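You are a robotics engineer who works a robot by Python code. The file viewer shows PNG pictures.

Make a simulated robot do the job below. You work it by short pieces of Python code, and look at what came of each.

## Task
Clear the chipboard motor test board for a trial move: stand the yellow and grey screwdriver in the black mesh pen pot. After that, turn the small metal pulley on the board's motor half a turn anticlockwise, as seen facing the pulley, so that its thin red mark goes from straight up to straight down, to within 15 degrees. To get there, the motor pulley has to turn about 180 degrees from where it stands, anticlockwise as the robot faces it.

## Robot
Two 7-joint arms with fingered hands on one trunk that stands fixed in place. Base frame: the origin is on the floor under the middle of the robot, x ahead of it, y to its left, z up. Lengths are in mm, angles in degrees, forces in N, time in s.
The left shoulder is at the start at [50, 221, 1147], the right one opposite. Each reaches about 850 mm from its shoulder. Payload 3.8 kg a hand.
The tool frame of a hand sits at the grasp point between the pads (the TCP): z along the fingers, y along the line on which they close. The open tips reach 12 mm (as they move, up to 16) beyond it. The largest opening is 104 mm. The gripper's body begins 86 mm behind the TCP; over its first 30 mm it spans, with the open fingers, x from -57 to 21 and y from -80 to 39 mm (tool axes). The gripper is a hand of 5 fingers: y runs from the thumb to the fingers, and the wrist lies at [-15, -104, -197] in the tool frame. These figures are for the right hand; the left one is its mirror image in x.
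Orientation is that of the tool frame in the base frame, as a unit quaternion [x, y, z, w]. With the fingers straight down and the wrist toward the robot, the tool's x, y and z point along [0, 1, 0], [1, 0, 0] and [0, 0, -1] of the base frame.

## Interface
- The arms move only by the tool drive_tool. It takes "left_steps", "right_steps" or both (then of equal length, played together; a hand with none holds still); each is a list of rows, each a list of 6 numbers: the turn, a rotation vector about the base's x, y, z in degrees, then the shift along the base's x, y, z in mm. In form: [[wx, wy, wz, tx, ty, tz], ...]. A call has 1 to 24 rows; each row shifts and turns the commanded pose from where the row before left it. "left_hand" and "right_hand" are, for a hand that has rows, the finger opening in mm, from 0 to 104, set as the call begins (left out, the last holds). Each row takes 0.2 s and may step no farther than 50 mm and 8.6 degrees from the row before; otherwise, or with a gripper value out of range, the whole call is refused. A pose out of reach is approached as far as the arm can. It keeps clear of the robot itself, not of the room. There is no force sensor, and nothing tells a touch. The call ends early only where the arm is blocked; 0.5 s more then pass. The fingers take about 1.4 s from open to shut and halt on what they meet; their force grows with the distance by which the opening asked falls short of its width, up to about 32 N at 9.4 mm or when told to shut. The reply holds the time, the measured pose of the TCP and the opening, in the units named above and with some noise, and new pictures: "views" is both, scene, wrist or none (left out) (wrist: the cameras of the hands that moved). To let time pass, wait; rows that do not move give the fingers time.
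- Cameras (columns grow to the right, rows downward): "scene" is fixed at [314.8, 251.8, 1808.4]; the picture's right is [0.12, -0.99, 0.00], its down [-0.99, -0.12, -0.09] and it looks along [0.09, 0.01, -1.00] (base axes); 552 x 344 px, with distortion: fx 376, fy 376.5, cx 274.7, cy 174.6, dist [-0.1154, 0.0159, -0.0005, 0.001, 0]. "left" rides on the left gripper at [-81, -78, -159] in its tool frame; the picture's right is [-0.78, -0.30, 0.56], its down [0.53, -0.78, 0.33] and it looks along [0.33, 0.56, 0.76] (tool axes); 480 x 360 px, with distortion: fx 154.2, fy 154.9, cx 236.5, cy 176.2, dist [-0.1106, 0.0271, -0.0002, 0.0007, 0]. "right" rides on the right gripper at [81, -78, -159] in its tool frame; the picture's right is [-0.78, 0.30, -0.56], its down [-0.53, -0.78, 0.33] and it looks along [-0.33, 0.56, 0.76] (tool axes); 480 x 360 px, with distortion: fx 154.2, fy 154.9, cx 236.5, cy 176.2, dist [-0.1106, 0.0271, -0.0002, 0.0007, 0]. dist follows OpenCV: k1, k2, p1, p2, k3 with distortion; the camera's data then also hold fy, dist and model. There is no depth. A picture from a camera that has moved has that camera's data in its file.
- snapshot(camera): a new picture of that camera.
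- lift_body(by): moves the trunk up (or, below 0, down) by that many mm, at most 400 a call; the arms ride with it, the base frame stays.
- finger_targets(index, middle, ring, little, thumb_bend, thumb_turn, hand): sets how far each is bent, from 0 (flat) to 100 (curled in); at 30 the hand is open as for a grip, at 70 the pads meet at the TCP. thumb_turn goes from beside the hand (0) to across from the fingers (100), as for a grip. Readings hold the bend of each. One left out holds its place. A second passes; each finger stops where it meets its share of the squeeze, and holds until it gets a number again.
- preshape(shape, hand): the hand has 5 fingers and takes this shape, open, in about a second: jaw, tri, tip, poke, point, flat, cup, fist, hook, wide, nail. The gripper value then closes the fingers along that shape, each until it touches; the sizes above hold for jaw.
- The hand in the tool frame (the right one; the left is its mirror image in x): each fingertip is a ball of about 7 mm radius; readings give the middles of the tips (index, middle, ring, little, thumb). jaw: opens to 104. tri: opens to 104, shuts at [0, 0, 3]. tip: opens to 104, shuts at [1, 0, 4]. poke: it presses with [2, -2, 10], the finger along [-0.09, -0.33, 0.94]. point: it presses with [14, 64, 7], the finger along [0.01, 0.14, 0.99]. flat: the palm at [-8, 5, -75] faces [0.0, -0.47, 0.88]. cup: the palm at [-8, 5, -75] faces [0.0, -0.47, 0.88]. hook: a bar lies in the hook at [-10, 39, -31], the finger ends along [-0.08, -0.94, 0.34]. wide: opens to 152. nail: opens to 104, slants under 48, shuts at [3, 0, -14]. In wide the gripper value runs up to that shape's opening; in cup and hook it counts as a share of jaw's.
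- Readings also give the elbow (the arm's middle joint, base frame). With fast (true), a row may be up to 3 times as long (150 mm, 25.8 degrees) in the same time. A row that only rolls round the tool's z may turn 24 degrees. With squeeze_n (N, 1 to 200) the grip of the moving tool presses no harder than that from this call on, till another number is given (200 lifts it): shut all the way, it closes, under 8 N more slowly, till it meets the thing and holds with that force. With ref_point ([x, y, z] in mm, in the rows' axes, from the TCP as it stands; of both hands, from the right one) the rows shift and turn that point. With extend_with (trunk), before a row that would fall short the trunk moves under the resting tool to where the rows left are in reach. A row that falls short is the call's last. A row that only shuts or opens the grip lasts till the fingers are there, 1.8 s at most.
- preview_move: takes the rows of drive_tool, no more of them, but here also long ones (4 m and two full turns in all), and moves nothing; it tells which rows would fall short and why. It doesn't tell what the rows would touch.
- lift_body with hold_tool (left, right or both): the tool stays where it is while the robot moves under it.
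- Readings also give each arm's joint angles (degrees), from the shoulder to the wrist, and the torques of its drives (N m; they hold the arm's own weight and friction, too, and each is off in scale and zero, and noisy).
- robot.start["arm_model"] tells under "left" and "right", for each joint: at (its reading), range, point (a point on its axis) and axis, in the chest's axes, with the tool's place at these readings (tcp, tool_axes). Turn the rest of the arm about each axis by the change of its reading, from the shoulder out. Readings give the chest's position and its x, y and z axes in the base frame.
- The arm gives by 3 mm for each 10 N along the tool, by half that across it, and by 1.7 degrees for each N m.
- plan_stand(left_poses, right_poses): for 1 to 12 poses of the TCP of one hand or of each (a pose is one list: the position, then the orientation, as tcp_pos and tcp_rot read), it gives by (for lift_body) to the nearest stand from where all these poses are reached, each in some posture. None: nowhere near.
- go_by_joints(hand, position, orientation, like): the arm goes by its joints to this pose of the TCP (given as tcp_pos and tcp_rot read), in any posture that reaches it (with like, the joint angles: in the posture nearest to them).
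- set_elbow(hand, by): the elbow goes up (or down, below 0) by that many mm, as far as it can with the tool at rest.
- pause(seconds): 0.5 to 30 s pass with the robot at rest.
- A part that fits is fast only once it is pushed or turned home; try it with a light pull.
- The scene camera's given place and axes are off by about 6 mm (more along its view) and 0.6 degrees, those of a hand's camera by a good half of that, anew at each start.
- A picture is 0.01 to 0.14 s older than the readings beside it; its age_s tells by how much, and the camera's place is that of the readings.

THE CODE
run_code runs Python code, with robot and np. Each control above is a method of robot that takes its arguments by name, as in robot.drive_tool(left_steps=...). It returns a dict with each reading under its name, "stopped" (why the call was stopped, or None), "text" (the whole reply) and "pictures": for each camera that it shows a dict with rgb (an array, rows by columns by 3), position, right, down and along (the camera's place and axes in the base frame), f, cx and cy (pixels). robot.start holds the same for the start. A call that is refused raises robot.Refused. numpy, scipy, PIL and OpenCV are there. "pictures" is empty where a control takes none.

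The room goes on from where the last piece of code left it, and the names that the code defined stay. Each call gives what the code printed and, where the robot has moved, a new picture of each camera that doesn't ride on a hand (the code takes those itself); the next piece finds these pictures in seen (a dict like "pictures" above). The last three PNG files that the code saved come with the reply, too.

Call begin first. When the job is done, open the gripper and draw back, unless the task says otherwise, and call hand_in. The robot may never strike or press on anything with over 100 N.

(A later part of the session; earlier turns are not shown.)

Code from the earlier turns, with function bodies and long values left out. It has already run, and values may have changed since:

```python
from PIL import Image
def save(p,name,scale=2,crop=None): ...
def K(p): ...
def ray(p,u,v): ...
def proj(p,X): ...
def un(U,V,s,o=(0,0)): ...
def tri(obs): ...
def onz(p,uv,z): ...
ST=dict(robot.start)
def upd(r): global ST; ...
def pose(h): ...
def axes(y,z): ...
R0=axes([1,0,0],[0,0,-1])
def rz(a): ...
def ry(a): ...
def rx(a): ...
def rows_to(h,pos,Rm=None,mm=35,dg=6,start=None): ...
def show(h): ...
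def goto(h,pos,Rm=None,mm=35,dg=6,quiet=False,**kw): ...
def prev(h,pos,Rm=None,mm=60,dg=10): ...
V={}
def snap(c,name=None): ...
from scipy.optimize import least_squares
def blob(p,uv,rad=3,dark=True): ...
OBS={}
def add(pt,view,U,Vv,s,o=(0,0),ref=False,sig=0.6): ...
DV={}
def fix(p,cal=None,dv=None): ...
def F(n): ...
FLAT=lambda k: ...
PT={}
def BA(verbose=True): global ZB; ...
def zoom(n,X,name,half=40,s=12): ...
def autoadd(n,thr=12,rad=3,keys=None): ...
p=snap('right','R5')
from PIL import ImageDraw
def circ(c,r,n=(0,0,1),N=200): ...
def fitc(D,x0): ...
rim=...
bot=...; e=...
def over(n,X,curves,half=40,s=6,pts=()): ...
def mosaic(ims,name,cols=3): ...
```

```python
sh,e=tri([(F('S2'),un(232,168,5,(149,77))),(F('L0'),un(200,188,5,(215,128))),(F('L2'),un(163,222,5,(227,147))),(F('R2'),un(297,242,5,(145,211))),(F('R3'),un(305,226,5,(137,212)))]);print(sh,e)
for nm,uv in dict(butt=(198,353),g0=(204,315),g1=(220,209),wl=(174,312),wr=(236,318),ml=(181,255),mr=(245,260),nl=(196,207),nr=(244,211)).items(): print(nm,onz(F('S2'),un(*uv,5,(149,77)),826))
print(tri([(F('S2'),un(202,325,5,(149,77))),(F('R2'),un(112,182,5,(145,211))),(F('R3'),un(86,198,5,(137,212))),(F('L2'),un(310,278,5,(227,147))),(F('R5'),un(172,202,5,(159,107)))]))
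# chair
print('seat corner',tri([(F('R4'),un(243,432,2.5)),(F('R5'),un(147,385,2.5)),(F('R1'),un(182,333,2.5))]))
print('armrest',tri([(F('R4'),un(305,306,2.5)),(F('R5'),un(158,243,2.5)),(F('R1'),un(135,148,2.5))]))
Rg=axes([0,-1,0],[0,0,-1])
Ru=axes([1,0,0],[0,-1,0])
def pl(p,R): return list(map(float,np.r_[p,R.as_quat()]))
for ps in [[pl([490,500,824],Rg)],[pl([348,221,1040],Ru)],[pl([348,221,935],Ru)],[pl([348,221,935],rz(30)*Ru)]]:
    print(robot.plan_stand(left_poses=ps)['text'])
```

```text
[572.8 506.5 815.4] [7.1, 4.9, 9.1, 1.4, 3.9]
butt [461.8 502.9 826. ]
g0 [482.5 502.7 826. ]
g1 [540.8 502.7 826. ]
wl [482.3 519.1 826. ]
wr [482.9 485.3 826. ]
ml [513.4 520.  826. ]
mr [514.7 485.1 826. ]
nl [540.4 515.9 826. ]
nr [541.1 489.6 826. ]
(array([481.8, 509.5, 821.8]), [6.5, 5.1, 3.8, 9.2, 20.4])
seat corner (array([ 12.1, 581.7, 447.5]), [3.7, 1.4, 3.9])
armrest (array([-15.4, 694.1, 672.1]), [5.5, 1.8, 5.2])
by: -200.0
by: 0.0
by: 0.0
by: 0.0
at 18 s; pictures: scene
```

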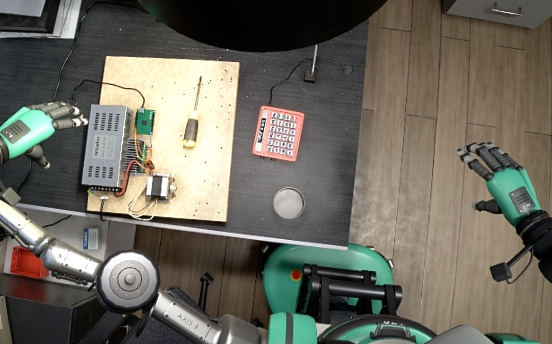

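```python
goto('left',[430,520,1060],rz(-50)*R0)
for s in ['tip','nail','tri']:
    upd(robot.preshape(shape=s,hand='left'));print(s,ST['left_fingertips'],ST['left_bend'],ST['left_width'])
    upd(robot.drive_tool(left_steps=[[0]*6],left_hand=36));print('  36:',ST['left_fingertips'],ST['left_bend'],ST['left_width'])
upd(robot.drive_tool(left_steps=[[0]*6],left_hand=64));print('  64:',ST['left_fingertips'],ST['left_bend'],ST['left_width'])
for a in[0,10,15,20]:
    print(a,robot.plan_stand(left_poses=[pl([498,503,828],ry(-a)*Rg)])['text'])
prev('left',[498,503,828],ry(-15)*Rg)
save(snap('left','L4'),'a.png',2.5)
```

```text
left [ 431.5  519.1 1060.5] x [ 0.77  0.64 -0.  ] y [ 0.64 -0.77 -0.  ] z [-0. -0. -1.] w 103.7 J [14.3, 89.1, 13.4, 78.5, 117.3, -90.0, -56.9] elb [77.7, 511.0, 1153.3]
tip [[-0.1, 58.0, 1.6], [9.2, -3.2, -46.4], [25.2, -7.5, -52.5], [37.8, -9.9, -55.9], [0.1, -59.4, 1.4]] [31.0, 92.0, 94.0, 92.0, 30.0, 97.0] 97.7
  36: [[0.0, 25.7, 3.7], [9.3, -4.0, -46.6], [24.9, -6.6, -55.2], [36.7, -7.8, -61.5], [-0.3, -27.2, 2.6]] [56.0, 93.0, 95.0, 96.0, 56.0, 100.0] 36.3
nail [[-0.2, 58.9, 1.4], [9.3, -4.0, -46.6], [24.9, -6.6, -55.2], [36.7, -7.8, -61.5], [-0.3, -59.0, 2.0]] [30.0, 93.0, 95.0, 96.0, 33.0, 97.0] 103.9
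  36: [[-2.4, 24.2, -13.9], [9.3, -4.0, -46.6], [24.9, -6.6, -55.2], [36.7, -7.8, -61.5], [-1.0, -25.8, -14.2]] [67.0, 93.0, 95.0, 96.0, 46.0, 100.0] 36.6
tri [[-6.8, 55.4, 3.5], [9.1, 53.1, 3.8], [24.9, -6.6, -55.2], [36.7, -7.8, -61.5], [-1.0, -57.8, 1.8]] [32.0, 34.0, 95.0, 96.0, 33.0, 97.0] 95.5
  36: [[-7.6, 25.1, 4.1], [9.4, 25.2, 3.4], [25.3, -7.6, -56.4], [36.0, -7.9, -62.6], [-0.1, -25.5, 2.5]] [56.0, 56.0, 95.0, 96.0, 58.0, 100.0] 32.7
  64: [[-7.8, 38.9, 4.2], [9.3, 39.4, 4.3], [25.3, -7.6, -56.4], [36.0, -7.9, -62.6], [0.2, -40.5, 3.2]] [45.0, 45.0, 95.0, 96.0, 45.0, 100.0] 64.3
0 by: -200.0
10 by: -200.0
15 by: -200.0
20 by: -200.0
every row is in reach
left fingertips at the last pose, as now bent (base frame): [[490.0, 465.0, 822.0], [507.0, 465.0, 826.0], [507.0, 511.0, 888.0], [516.0, 512.0, 897.0], [498.0, 544.0, 825.0]]
at 30 s; pictures: scene, a.png
```

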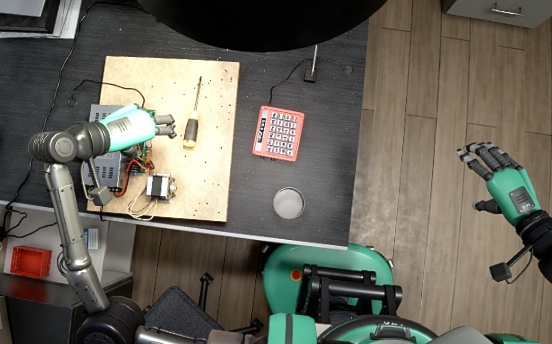

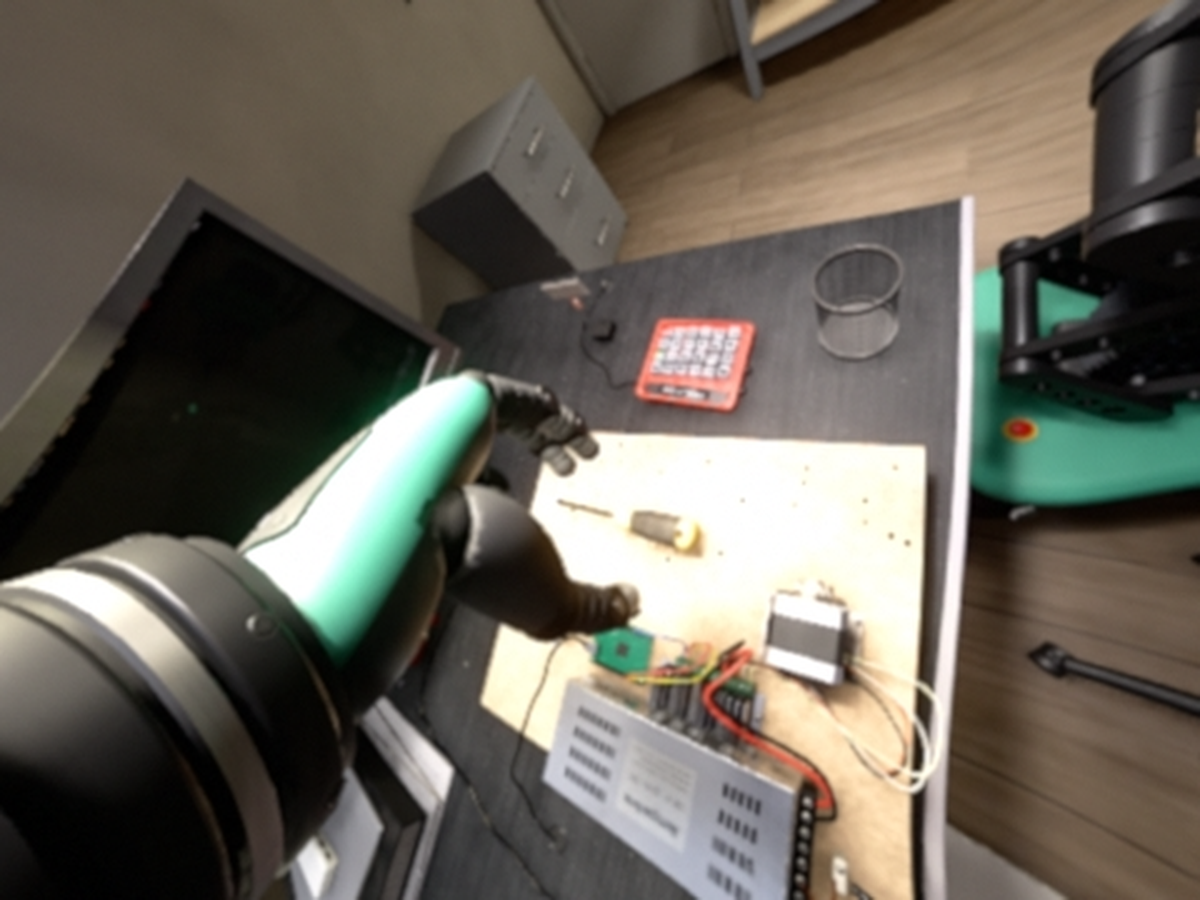

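```python
Rgr=ry(-10)*Rg
prev('left',[502,503,827],Rgr)
goto('left',[495,503,960],Rgr)
snap('left','L5')
goto('left',[502,503,880],Rgr,mm=20)
p=snap('left','L6')
for n in['L4','L5','L6']: autoadd(n,rad=2)
def sdcurves(b,t):
    b=np.array(b,float);t=np.array(t,float);a=(t-b)/np.linalg.norm(t-b)
    return [np.array([b,t]),circ(b+20*a,17,a),circ(b+52*a,17,a),circ(b+79*a,13,a)]
SB,STIP=np.array([462,502.8,828]),np.array([665,502,816])
mosaic([over(n,[530,503,825],sdcurves(SB,STIP),55,4) for n in['S2','L5','L6','R2','R3','L0']],'b.png')
save(p,'a.png',2.5)
```

```text
every row is in reach
left fingertips at the last pose, as now bent (base frame): [[494.0, 465.0, 822.0], [510.0, 465.0, 825.0], [516.0, 511.0, 886.0], [526.0, 512.0, 894.0], [502.0, 544.0, 824.0]]
left [494.6 503.6 960.2] x [0.99 0.   0.17] y [ 0. -1.  0.] z [ 0.17  0.   -0.99] w 64.7 J [-44.8, 115.3, 31.1, 56.5, 154.6, -84.8, -117.7] elb [177.5, 480.7, 1205.1]
left [502.5 503.3 877.5] x [ 0.98 -0.01  0.18] y [-0.01 -1.   -0.  ] z [ 0.18 -0.   -0.98] w 64.7 J [-60.3, 117.7, 34.5, 52.1, 160.5, -78.6, -126.2] elb [200.3, 470.2, 1176.8]
L4 [('h1', 24, [-1.1, 0.4]), ('h2', 18, [-0.6, 0.4]), ('h3', 12, [-0.9, 0.7]), ('h7', 14, [-0.7, 0.8]), ('h8', 17, [-0.9, 0.8]), ('h9', 31, [-0.8, 0.7]), ('h10', 16, [-0.7, 0.7]), ('h11', 54, [-1.0, 0.9]), ('h12', 52, [-0.9, 1.0])]
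L5 [('h1', 58, [-0.5, 0.9]), ('h2', 36, [-0.6, 0.6]), ('h3', 14, [-0.4, 0.6]), ('h5', 13, [-0.6, 0.7]), ('h7', 13, [-0.3, 0.6]), ('h8', 23, [-0.6, 0.7]), ('h9', 55, [-0.5, 0.6]), ('h10', 34, [-0.4, 0.7]), ('h11', 72, [-0.5, 0.8]), ('h12', 75, [-0.5, 0.8])]
L6 []
at 33 s; pictures: scene, b.png, a.png
```

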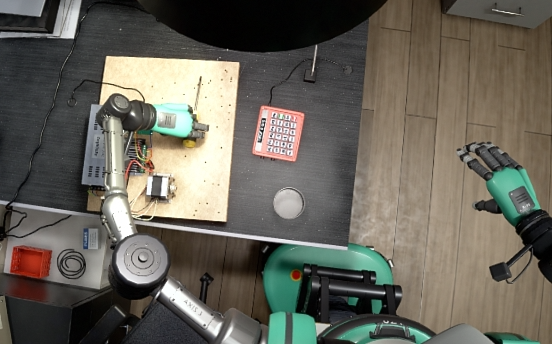

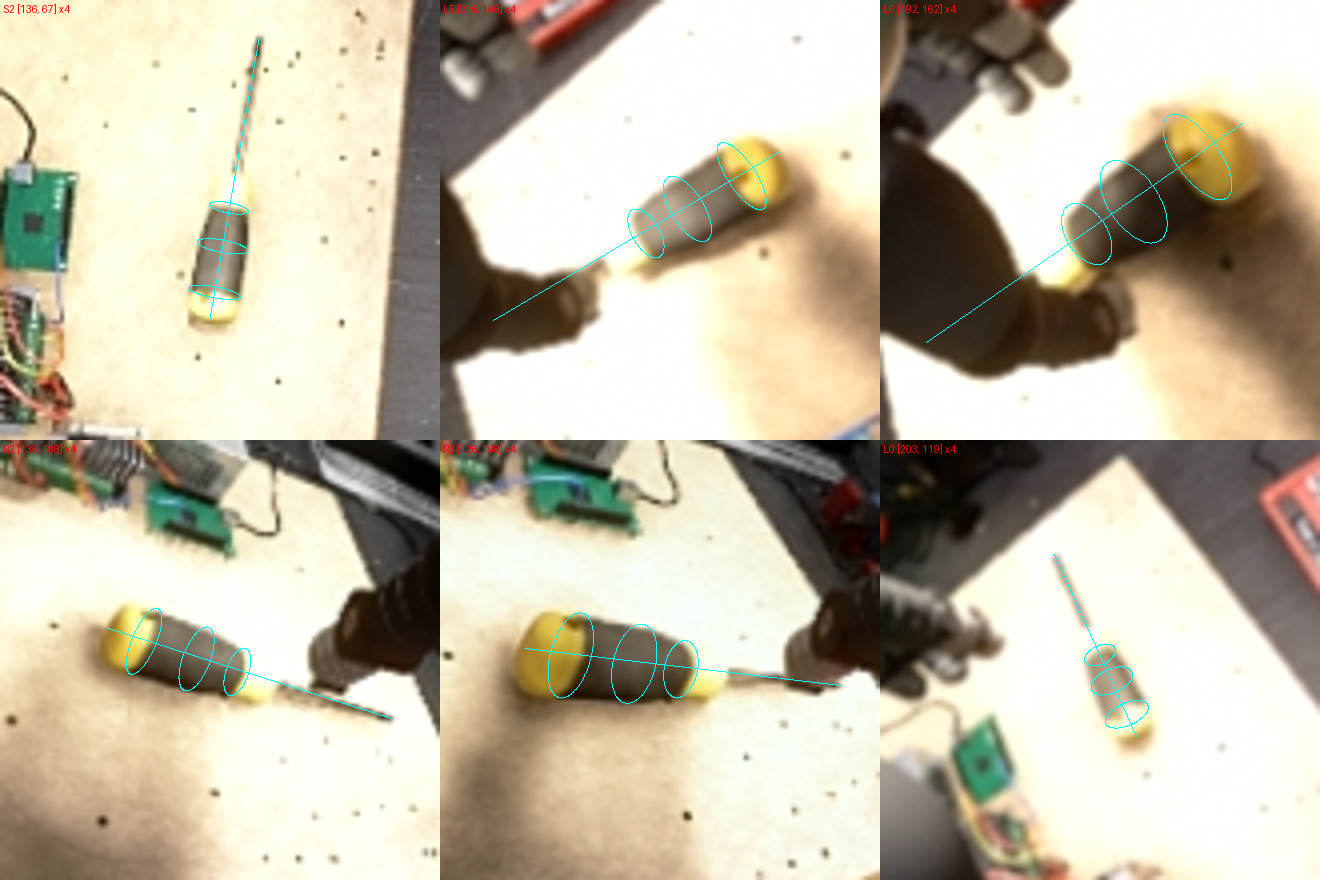

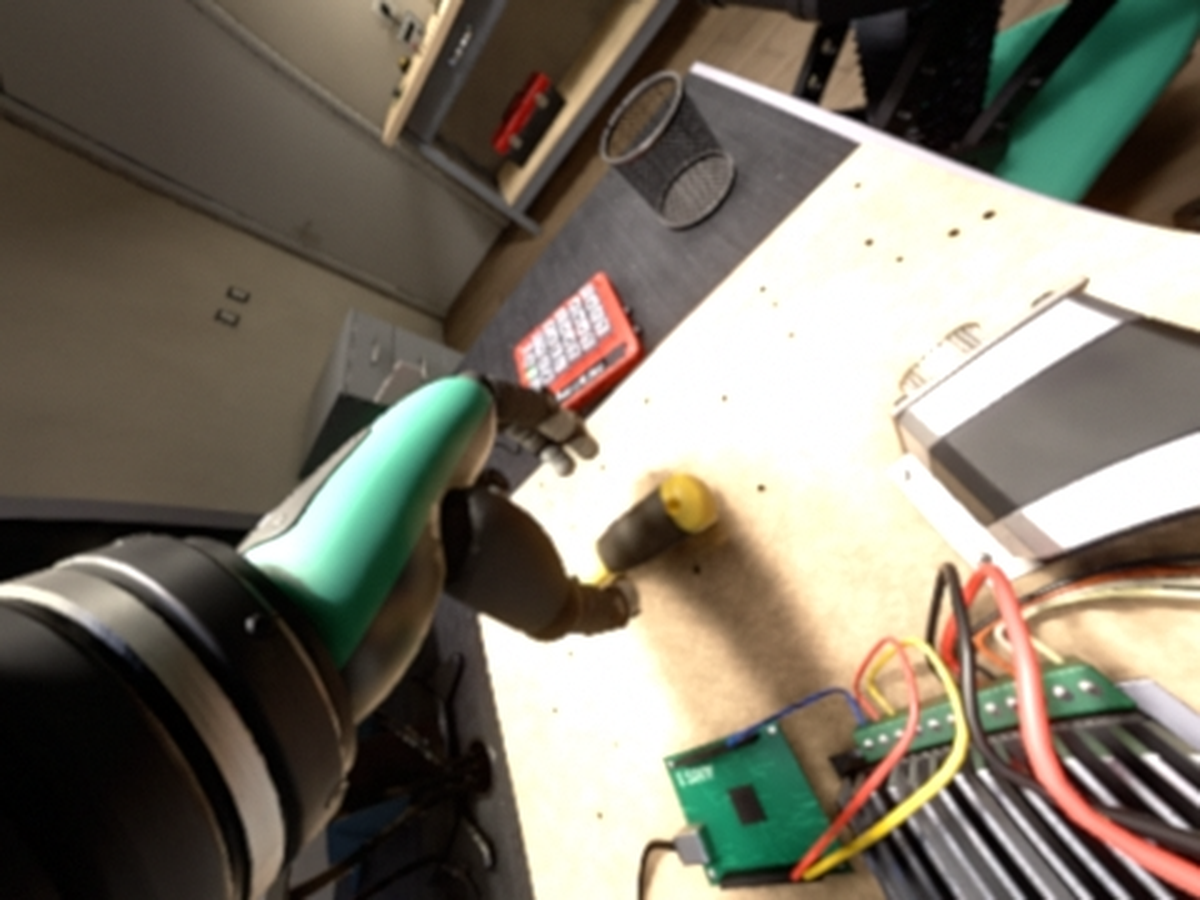

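```python
upd(robot.pause(seconds=0.8));show('left')
p=snap('left','L6');autoadd('L6',rad=4)
BA(False);print({k:v.round(1) for k,v in DV.items()})
print(PT['tip'],PT['h1'])
mosaic([over(n,[530,503,825],sdcurves(SB,STIP),55,4) for n in['S2','L5','L6','R2','R3','L0']],'b.png')
```

```text
left [502.2 503.3 877.8] x [ 0.98 -0.01  0.18] y [-0.01 -1.   -0.  ] z [ 0.18 -0.   -0.98] w 64.7 J [-60.2, 117.6, 34.5, 52.2, 160.4, -78.6, -126.1] elb [200.3, 470.2, 1176.8]
L6 [('h1', 98, [-1.4, 2.8]), ('h2', 51, [-1.1, 2.6]), ('h3', 34, [-1.0, 2.3]), ('h6', 61, [-1.3, 3.0]), ('h7', 26, [-1.2, 2.7]), ('h8', 32, [-1.3, 2.7]), ('h9', 92, [-1.4, 3.2]), ('h10', 60, [-1.6, 3.4])]
cost 34.28385140430493 zb 809.4822075146119 +- 1.8242149916979633
scene [ 0.86 -0.04  0.15  0.38 -4.5   1.03] [0.27 0.23 0.18 4.   4.82 3.72]
left [ 0.    0.27 -0.28  0.55 -1.83  5.03] [0.17 0.17 0.16 1.38 1.35 1.45]
right [-0.08 -0.04 -0.05 -0.73  3.77  3.32] [0.14 0.15 0.13 1.22 1.43 1.05]
{'L0': array([-0. ,  0. ,  0. , -0. ,  0.4, -0.2]), 'L1': array([ 0. ,  0.1,  0. ,  0.3, -0.1, -0. ]), 'L2': array([-0. , -0.1,  0. , -0.3,  0.1,  0.3]), 'L3': array([-0. , -0.1, -0. , -0.3,  0.1,  0.2]), 'R0': array([-0. ,  0. , -0. ,  0. ,  0.1,  0.1]), 'R1': array([ 0. , -0. ,  0. ,  0.1,  0. , -0.4]), 'R2': array([ 0. , -0. , -0. , -0.1,  0.3,  0.3]), 'R3': array([ 0.1,  0. ,  0. , -0. , -0.6,  0.1]), 'R4': array([-0.1, -0. , -0. , -0.1,  0.4,  0. ]), 'L4': array([ 0. ,  0.1, -0.1,  0.3, -0.2,  0. ]), 'L5': array([-0.1, -0. ,  0.1, -0. ,  0.5,  0.2]), 'L6': array([ 0.1,  0.1, -0. ,  0.1, -0.9, -0.5])}
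[666.33438556 501.1122016  815.57068061] [441.79094412 512.38055823 809.50183003]
at 34 s; pictures: scene, b.png
```

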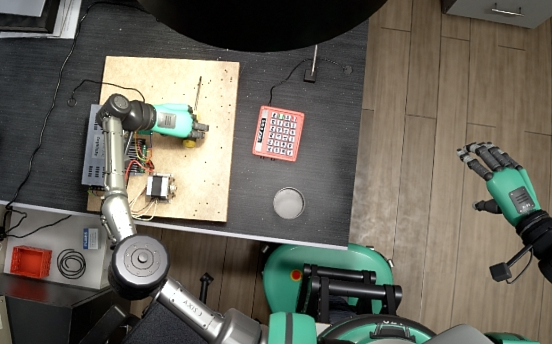

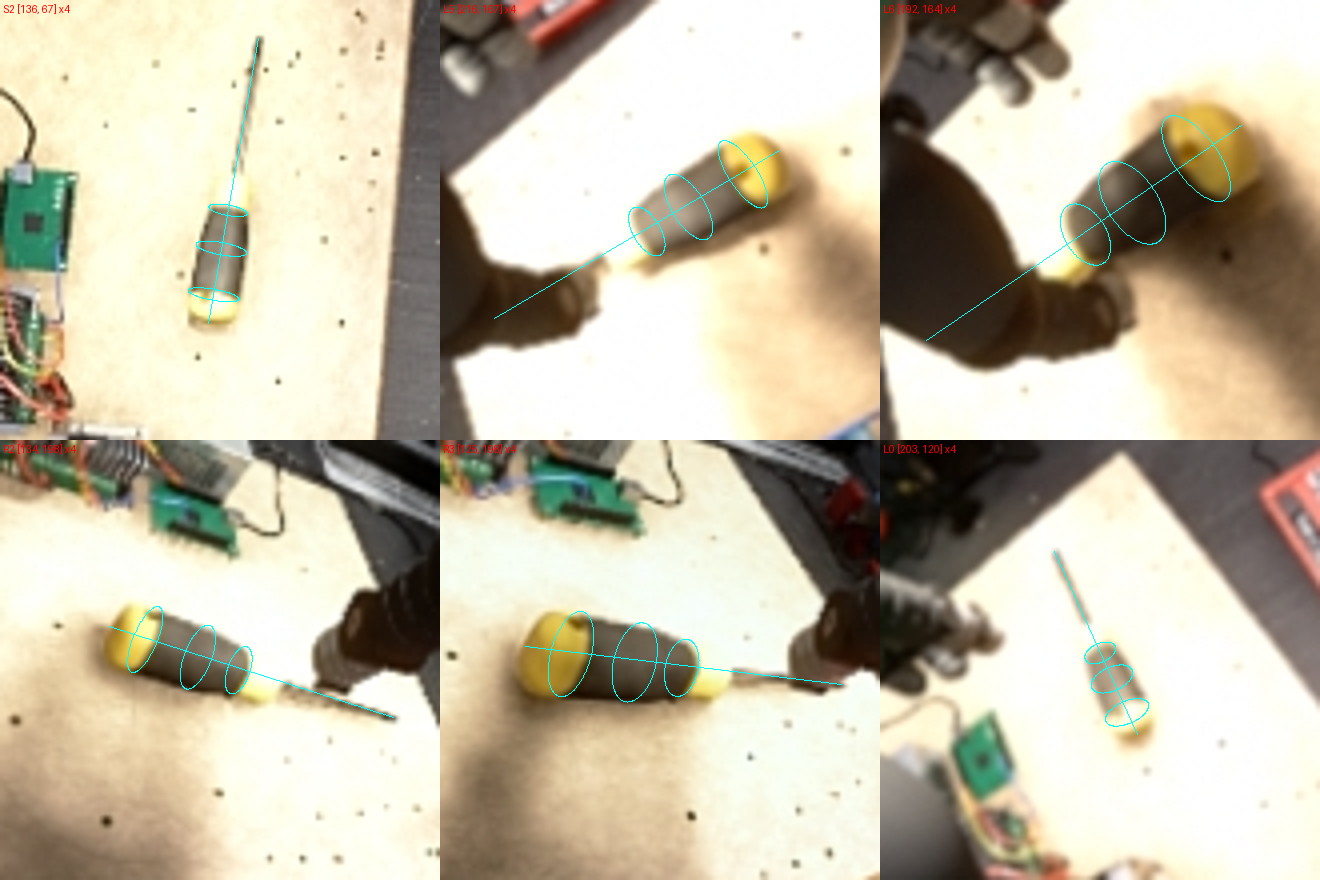

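```python
goto('left',[505,501.5,845],Rgr,mm=12)
goto('left',[505,501.5,828.5],Rgr,mm=6)
print(ST['left_joint torques'])
p=snap('left','L7');save(p,'a.png',5,(160,120,340,300))
```

```text
left [504.6 500.3 848. ] x [0.98 0.   0.18] y [ 0. -1.  0.] z [ 0.18 -0.   -0.98] w 64.7 J [-66.0, 119.0, 36.0, 50.3, 163.0, -76.2, -128.4] elb [208.4, 471.7, 1164.0]
left [503.4 500.4 848.2] x [0.98 0.   0.18] y [ 0. -1.  0.] z [ 0.18  0.   -0.98] w 64.7 J [-65.9, 118.8, 35.9, 50.6, 162.9, -76.1, -128.3] elb [205.6, 469.1, 1164.6]
[13.08, 4.14, 3.76, -3.09, 0.69, -0.32, 0.01]
at 35 s; pictures: scene, a.png
```

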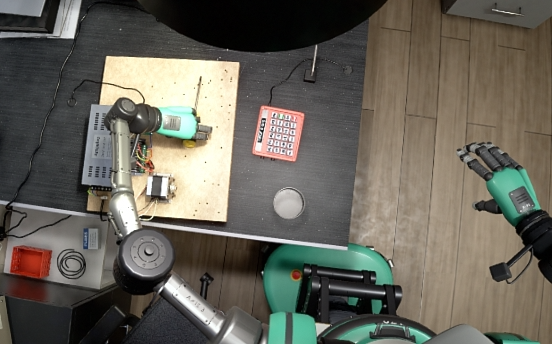

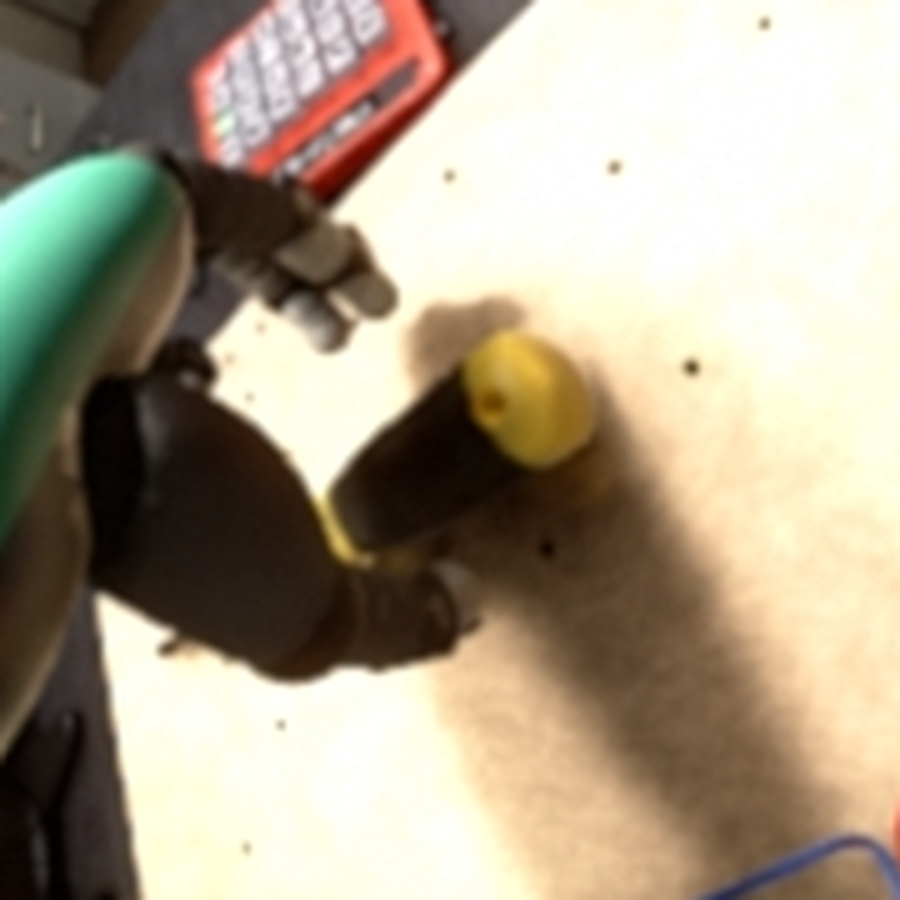

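```python
goto('left',[503,501.5,900],Rgr,mm=20)
r=upd(robot.lift_body(by=-120,hold_tool='left'));show('left');show('right');print(ST['chest position'],ST['chest axes'])
prev('left',[505,501.5,826],Rgr,mm=15)
```

```text
left [501.6 500.8 900. ] x [0.99 0.   0.17] y [ 0. -1.  0.] z [ 0.17 -0.   -0.99] w 64.7 J [-57.2, 117.6, 33.5, 53.0, 159.5, -79.8, -123.7] elb [196.3, 474.0, 1187.8]
left [501.3 501.9 900.2] x [0.99 0.   0.17] y [ 0. -1.  0.] z [ 0.17 -0.   -0.99] w 64.7 J [-15.3, 106.1, 31.5, 66.6, 141.8, -92.9, -105.7] elb [172.6, 496.6, 1074.9]
right [ 456.6 -119.2  917.2] x [-0.49  0.87  0.06] y [0.85 0.47 0.23] z [ 0.17  0.16 -0.97] w 103.9 J [121.4, 77.7, -85.7, 143.5, 74.0, -57.3, 46.6] elb [186.7, -497.3, 1032.3]
[62.0, 0.6, 1021.1] [[0.9497, 0.0, -0.3133], [0.0, 1.0, -0.0001], [0.3133, 0.0001, 0.9497]]
every row is in reach
left fingertips at the last pose, as now bent (base frame): [[498.0, 462.0, 819.0], [515.0, 462.0, 822.0], [521.0, 508.0, 884.0], [530.0, 509.0, 892.0], [506.0, 541.0, 822.0]]
at 39 s; pictures: scene
```

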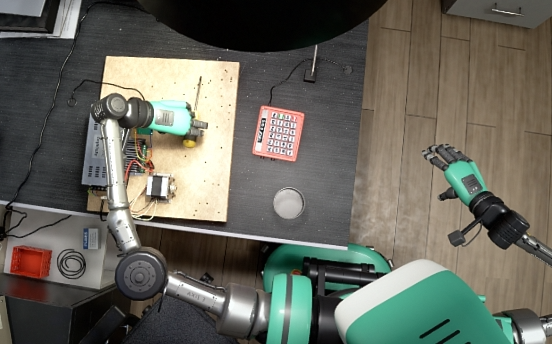

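```python
goto('left',[505,501.5,845],Rgr,mm=12)
goto('left',[505,501.5,828.5],Rgr,mm=5)
print(ST['left_joint torques'])
p=snap('left','L7');autoadd('L7',rad=4)
def tips(h='left'):
    p,r=pose(h);return (p+r.apply(np.array(ST[h+'_fingertips']))).round(1)
print(tips())
over('L7',[505,502,825],sdcurves(SB+[1,-.5,-1],STIP),80,6,tips()).save('a.png')
```

```text
left [506.8 501.2 843. ] x [0.99 0.   0.17] y [ 0. -1.  0.] z [ 0.17 -0.   -0.99] w 64.7 J [-21.9, 105.3, 30.4, 67.8, 143.1, -86.6, -110.3] elb [177.2, 501.1, 1059.8]
left [503.  500.6 828.1] x [0.98 0.   0.18] y [ 0.   -1.   -0.01] z [ 0.18  0.01 -0.98] w 64.7 J [-21.6, 103.5, 29.8, 69.9, 141.4, -84.7, -110.5] elb [168.6, 501.6, 1058.6]
[9.77, 11.76, 6.19, -1.35, 0.79, -0.1, -0.01]
L7 [('h1', 120, [0.1, 1.2]), ('h2', 94, [-0.0, 1.3]), ('h3', 59, [0.1, 0.9]), ('h5', 37, [2.1, -3.3]), ('h6', 72, [0.1, 1.1]), ('h7', 46, [-0.2, 1.2]), ('h8', 62, [-0.3, 1.2]), ('h9', 115, [-0.2, 1.4]), ('h10', 84, [-0.2, 1.5]), ('h11', 149, [-0.4, 1.9]), ('h12', 146, [-1.2, 2.5])]
[[496.2 461.7 822.2]
 [513.  461.3 825.2]
 [517.8 507.7 888.2]
 [527.2 507.9 896.2]
 [503.7 541.1 825.4]]
at 41 s; pictures: scene, a.png
```

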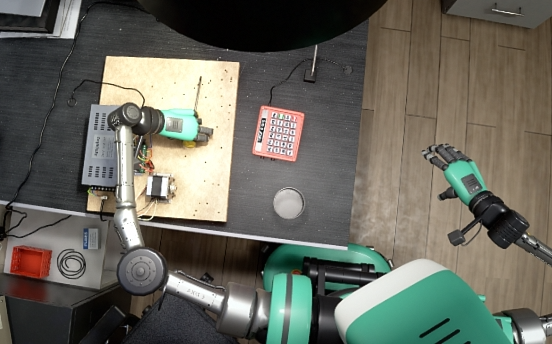

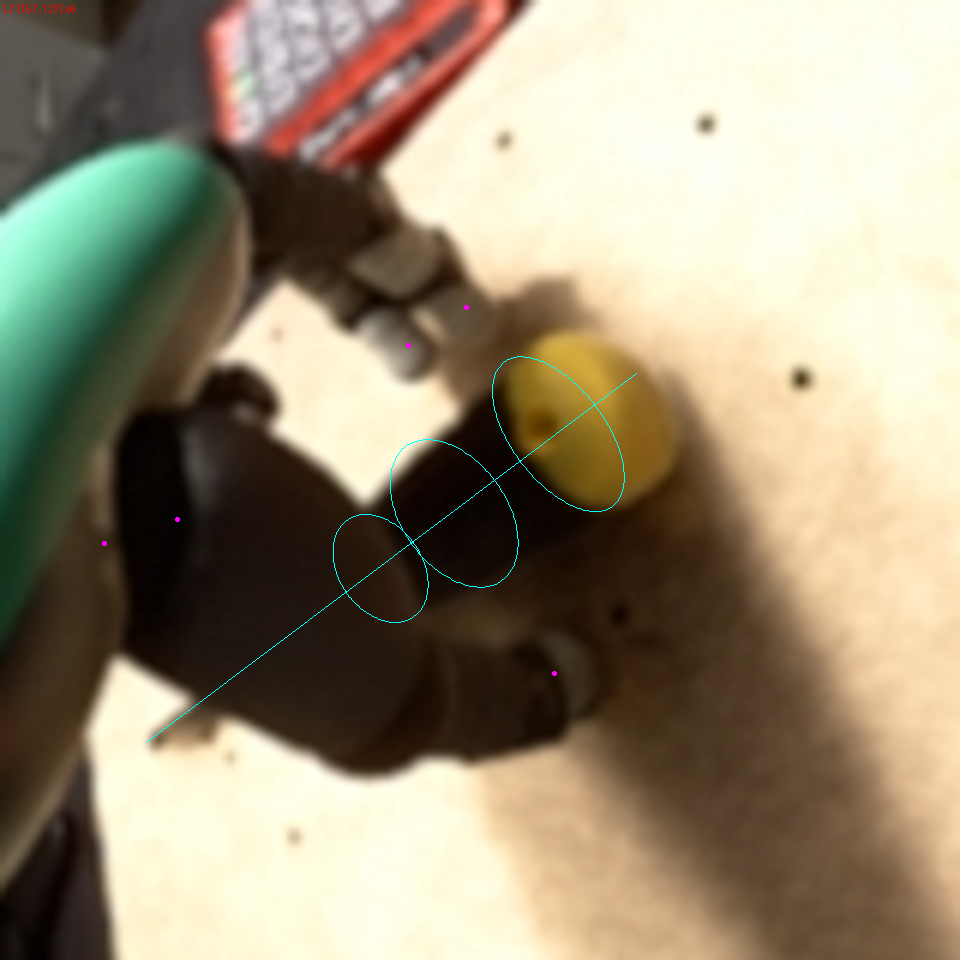

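```python
OBS['h5'].pop('L7',None)
r=upd(robot.drive_tool(left_steps=[[0]*6],left_hand=0,squeeze_n=25));print(ST['left_width'],ST['left_fingertips'],ST['left_bend'])
upd(robot.pause(seconds=0.5));print(ST['left_width'],ST['left_fingertips'])
GR=pose('left')
p=snap('left','L8')
a=over('L8',[505,502,825],sdcurves(SB+[1,-.5,-1],STIP),80,4,tips())
upd(robot.drive_tool(left_steps=[[0,0,0,0,0,6]]*3+[[0,0,0,0,0,12]]*3));show('left');print(ST['left_fingertips'])
p=snap('left','L9')
def carried(X):
    p,r=pose('left');return p+r.apply(GR[1].inv().apply(np.array(X)-GR[0]))
b=over('L9',carried([505,502,825]),sdcurves(carried(SB+[1,-.5,-1]),carried(STIP)),80,4,tips())
mosaic([a,b],'a.png',2)
```

```text
26.3 [[-7.6, 17.6, 3.9], [7.6, 18.2, 4.4], [25.3, -7.6, -56.4], [37.0, -7.0, -62.4], [-0.2, -24.8, 2.7]] [61.0, 61.0, 96.0, 97.0, 57.0, 100.0]
21.8 [[-9.1, 17.5, 3.5], [8.8, 17.8, 3.8], [24.9, -6.8, -61.0], [36.4, -8.1, -66.0], [-0.2, -22.4, 3.3]]
left [502.7 503.5 882.1] x [0.98 0.   0.18] y [ 0.   -1.   -0.01] z [ 0.18  0.01 -0.98] w 21.3 J [-16.4, 105.0, 31.5, 67.9, 140.6, -91.0, -106.5] elb [167.9, 496.9, 1068.1]
[[-9.1, 17.5, 3.5], [8.9, 18.0, 5.4], [24.7, -4.0, -66.0], [36.6, -5.1, -70.2], [-0.2, -22.4, 3.3]]
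at 45 s; pictures: scene, a.png
```

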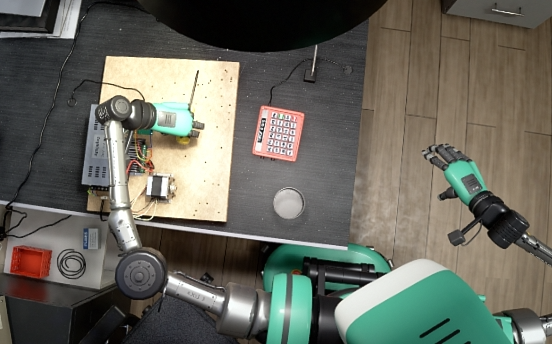

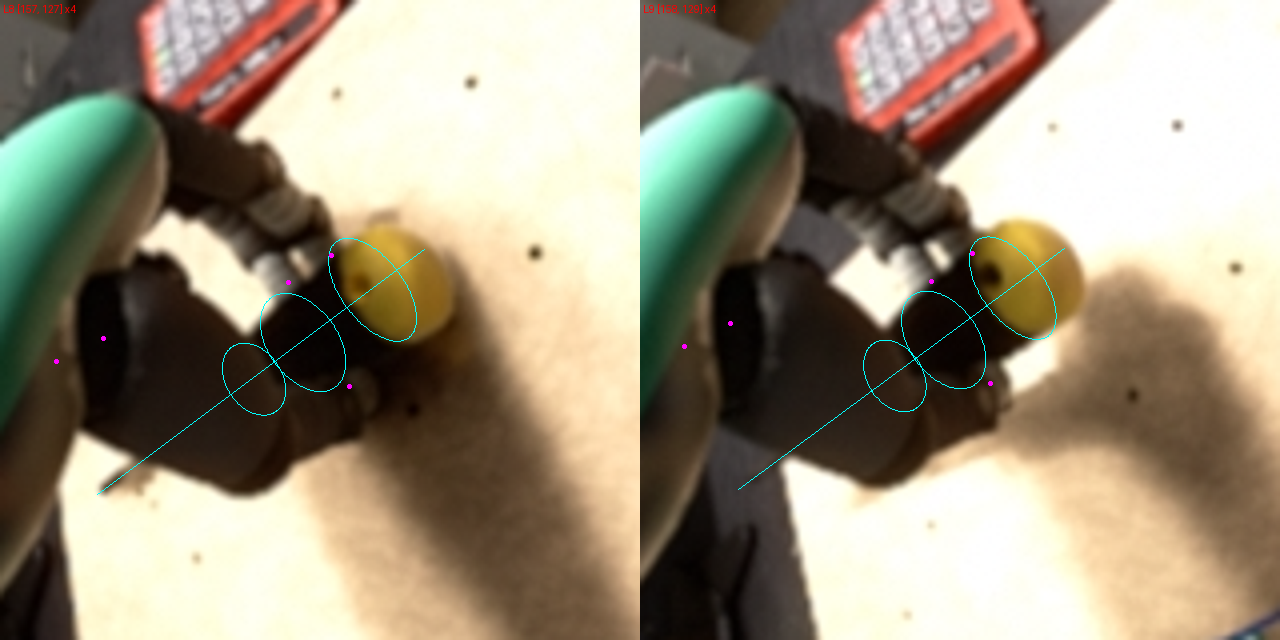

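```python
snap('scene','S3');snap('left','L9');snap('right','R6')
print(ST['left_width'],ST['left_fingertips'])
c=carried([560,502,820])
mosaic([over(n,c,sdcurves(carried(SB+[1,-.5,-1]),carried(STIP)),h,s,tips()) for n,h,s in[('S3',50,6),('L9',75,4)]],'a.png',2)
save(V['R6'],'b.png',2)
```

```text
21.3 [[-9.1, 17.5, 3.5], [8.9, 18.0, 5.4], [24.7, -4.0, -66.0], [36.6, -5.1, -70.2], [-0.2, -22.4, 3.3]]
at 45 s; pictures: a.png, b.png
```

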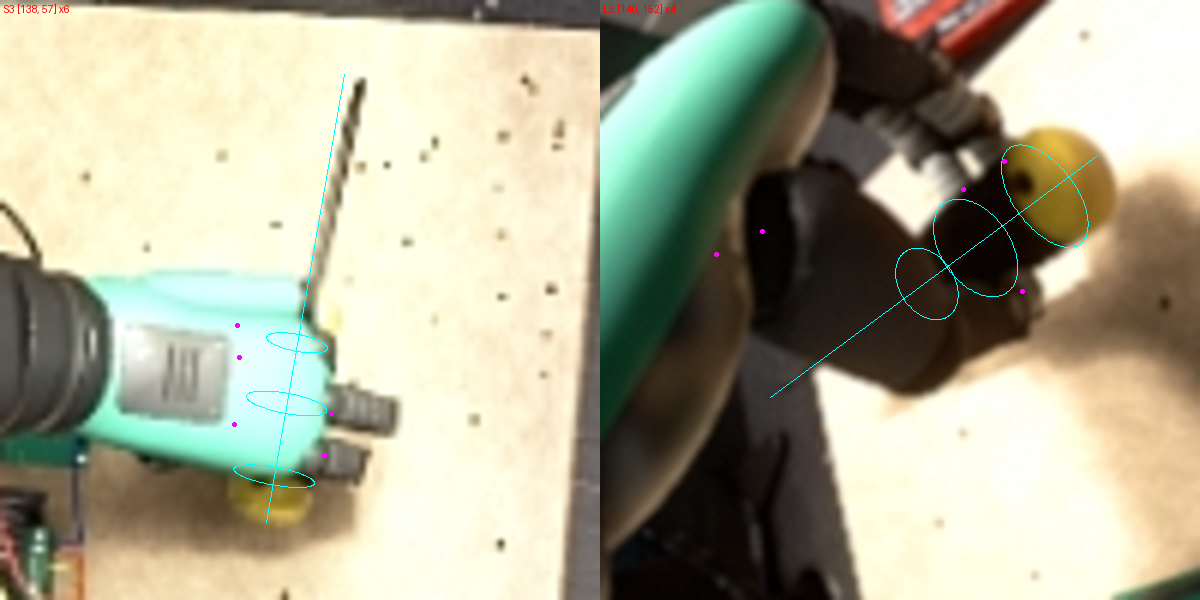

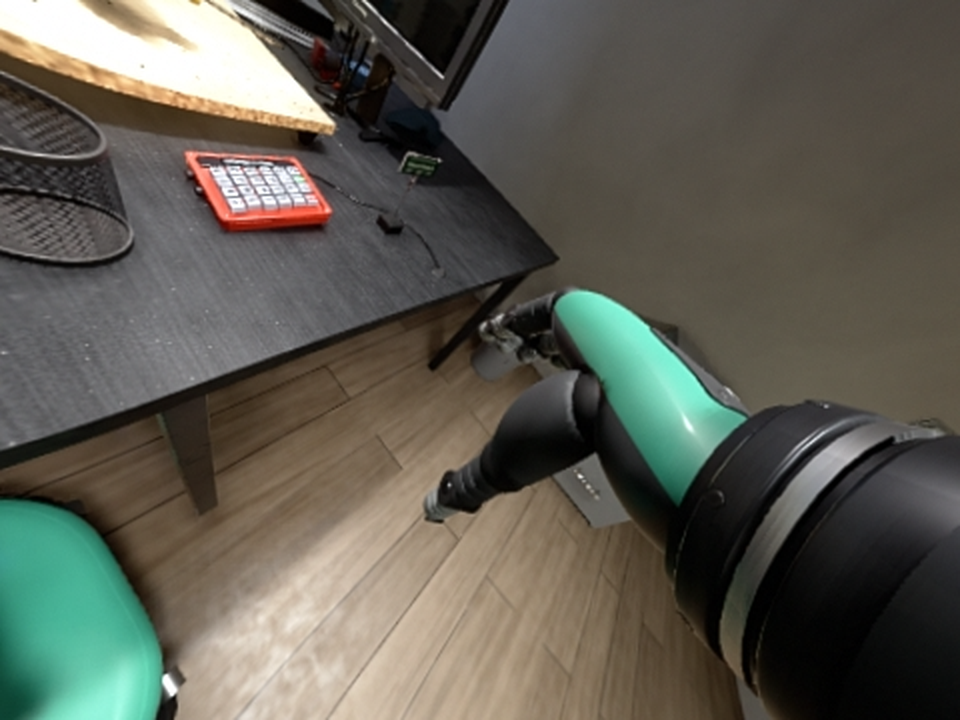

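```python
Rv=rz(75)*ry(-45)*R0
prev('right',[560,100,970],Rv)
goto('right',[520,-30,980],rz(55)*ry(-30)*R0)
goto('right',[560,100,970],Rv)
upd(robot.pause(seconds=0.5))
p=snap('right','R6');print(p['position'])
save(p,'b.png',2)
over('R6',c,sdcurves(carried(SB+[1,-.5,-1]),carried(STIP)),45,10,tips()).save('a.png')
```

```text
every row is in reach
right fingertips at the last pose, as now bent (base frame): [[565.0, 143.0, 1010.0], [582.0, 140.0, 1010.0], [597.0, 133.0, 1013.0], [608.0, 115.0, 1025.0], [549.0, 61.0, 928.0]]
right [517.6 -29.5 982. ] x [-0.82  0.57 -0.  ] y [0.49 0.71 0.5 ] z [ 0.29  0.41 -0.86] w 103.9 J [116.2, 63.4, -81.6, 125.8, 87.8, -34.4, 15.2] elb [253.6, -469.9, 1034.4]
right [564.   99.1 969. ] x [-0.97  0.26  0.  ] y [0.18 0.69 0.7 ] z [ 0.18  0.68 -0.71] w 103.9 J [95.6, 37.5, -69.9, 101.5, 115.0, -25.9, -32.0] elb [343.6, -378.1, 962.1]
[ 441.6  -40.2 1026.5]
at 49 s; pictures: scene, b.png, a.png
```

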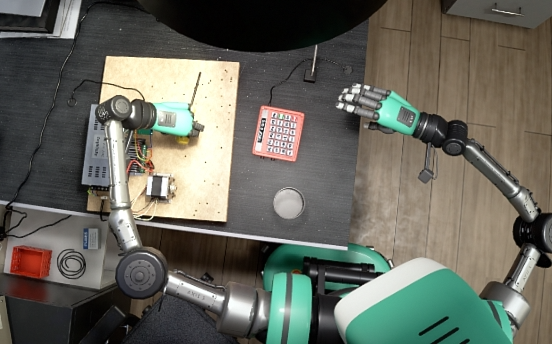

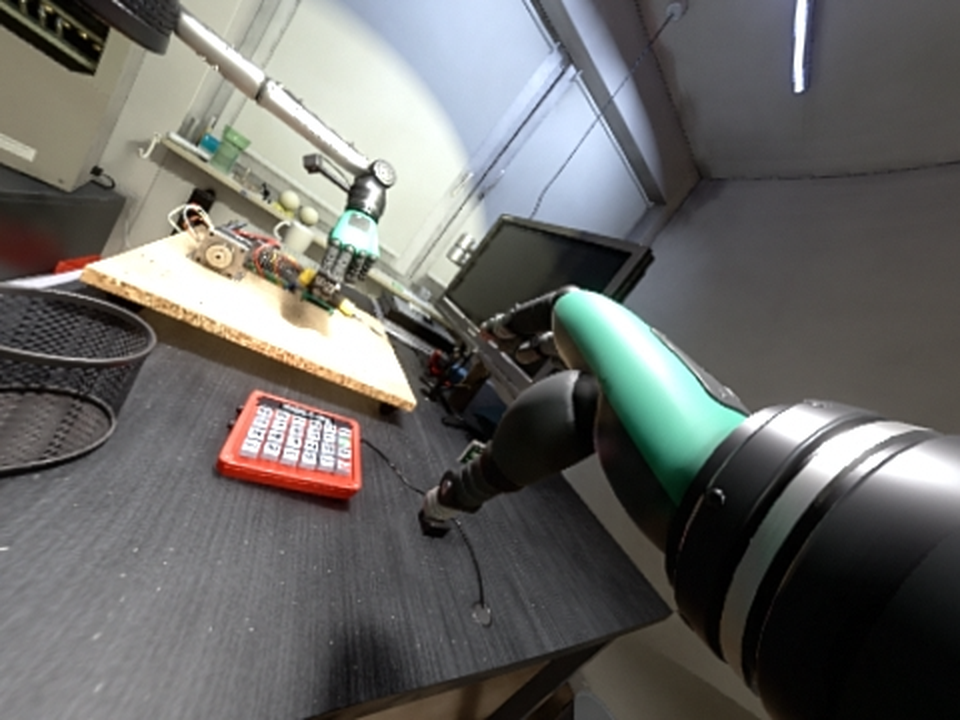

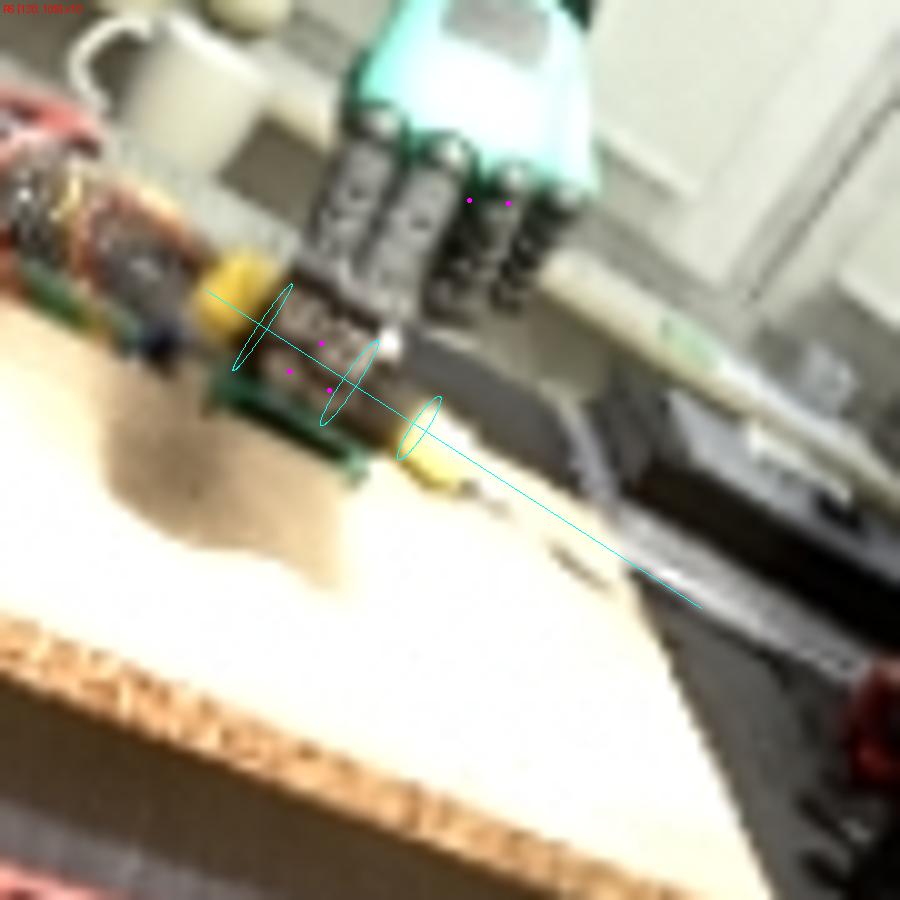

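```python
goto('left',[490,490,930],Rgr,mm=15)
r=upd(robot.lift_body(by=120));show('left');show('right');print(ST['chest position'],ST['left_width'])
# final orientation: yaw about z, pitch about the closing axis
def Rsd(yaw,pitch): return rz(yaw)*ry(pitch)*Rg
for y in[60,70,90]:
    print(y,Rsd(y,38).as_matrix().T.round(2).tolist())
    prev('left',[335,170,1000],Rsd(y,38))
```

```text
left [490.2 488.8 931.3] x [0.98 0.   0.17] y [ 0. -1.  0.] z [ 0.17 -0.   -0.98] w 21.6 J [-8.0, 103.5, 33.1, 71.2, 138.0, -96.2, -99.1] elb [160.6, 502.3, 1071.7]
left [ 494.   490.1 1048.4] x [ 0.98 -0.    0.18] y [-0. -1. -0.] z [ 0.18 -0.   -0.98] w 21.4 J [-37.1, 113.8, 39.5, 58.2, 146.7, -92.8, -107.3] elb [162.0, 482.2, 1225.6]
right [ 563.3   99.9 1086.2] x [-0.97  0.26  0.01] y [0.19 0.68 0.7 ] z [ 0.18  0.68 -0.71] w 103.9 J [62.9, 18.3, -39.0, 89.0, 92.7, -49.2, -36.1] elb [293.5, -295.0, 1002.4]
[11.4, 1.0, 1153.2] 21.4
60 [[0.39, 0.68, -0.62], [0.87, -0.5, -0.0], [-0.31, -0.53, -0.79]]
every row is in reach
left fingertips at the last pose, as now bent (base frame): [[342.0, 153.0, 1004.0], [348.0, 163.0, 994.0], [358.0, 223.0, 1038.0], [363.0, 235.0, 1034.0], [310.0, 180.0, 999.0]]
70 [[0.27, 0.74, -0.62], [0.94, -0.34, 0.0], [-0.21, -0.58, -0.79]]
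every row is in reach
left fingertips at the last pose, as now bent (base frame): [[344.0, 155.0, 1005.0], [348.0, 165.0, 994.0], [348.0, 227.0, 1038.0], [351.0, 239.0, 1035.0], [308.0, 175.0, 999.0]]
90 [[-0.0, 0.79, -0.62], [1.0, -0.0, -0.0], [-0.0, -0.62, -0.79]]
left hand would fall short: row 9, 10 (row 9: joint 4 at its end (1 is at the shoulder); short by 13.0 mm and 3.0 degrees; the last pose is in reach with the trunk moved by 150.0 mm; with extend_with the robot looks for a place from which the rows are in reach)
left fingertips at the last pose, as now bent (base frame): [[349.0, 161.0, 1005.0], [348.0, 172.0, 995.0], [327.0, 229.0, 1039.0], [326.0, 242.0, 1035.0], [308.0, 167.0, 999.0]]
at 52 s; pictures: scene
```

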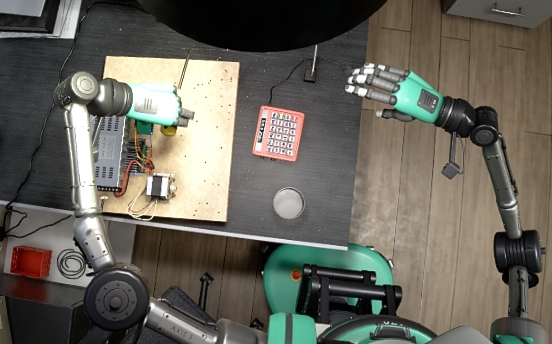

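```python
goto('right',[520,30,1000],rz(85)*ry(-40)*R0)
goto('left',[450,420,1060],Rsd(20,38),mm=25,dg=4)
goto('left',[335,200,1040],Rsd(65,38),mm=25,dg=4)
upd(robot.pause(seconds=0.6))
snap('scene','S4');snap('left','L10');snap('right','R7')
print(ST['left_width'],ST['left_fingertips'])
c=carried([580,502,812])
mosaic([over(n,c,sdcurves(carried(SB+[1,-.5,-1]),carried(STIP)),h,s,tips()) for n,h,s in[('S4',50,6),('L10',75,4),('R7',100,3)]],'a.png',3)
save(V['R7'],'b.png',2)
```

```text
right [ 517.6   29.8 1003.7] x [-1.    0.09 -0.01] y [0.06 0.76 0.65] z [ 0.06  0.64 -0.76] w 103.9 J [51.2, 26.9, -34.2, 93.5, 104.0, -60.9, -52.3] elb [251.8, -338.3, 970.9]
left [ 449.2  420.1 1058.3] x [ 0.74  0.27 -0.62] y [ 0.35 -0.94 -0.  ] z [-0.58 -0.21 -0.79] w 21.2 J [-54.2, 128.7, 39.4, 41.9, 165.1, -114.7, -67.0] elb [237.7, 440.1, 1218.6]
left [ 334.   199.2 1041. ] x [ 0.33  0.71 -0.62] y [ 0.91 -0.42  0.  ] z [-0.26 -0.56 -0.79] w 21.2 J [-23.2, 68.8, 47.1, 136.3, 113.7, -68.3, 20.3] elb [22.1, 501.0, 1061.3]
20.5 [[-8.8, 15.8, 4.0], [7.4, 17.4, 3.7], [24.7, -4.0, -66.0], [36.6, -5.1, -70.2], [1.9, -23.9, 3.4]]
at 61 s; pictures: scene, a.png, b.png
```

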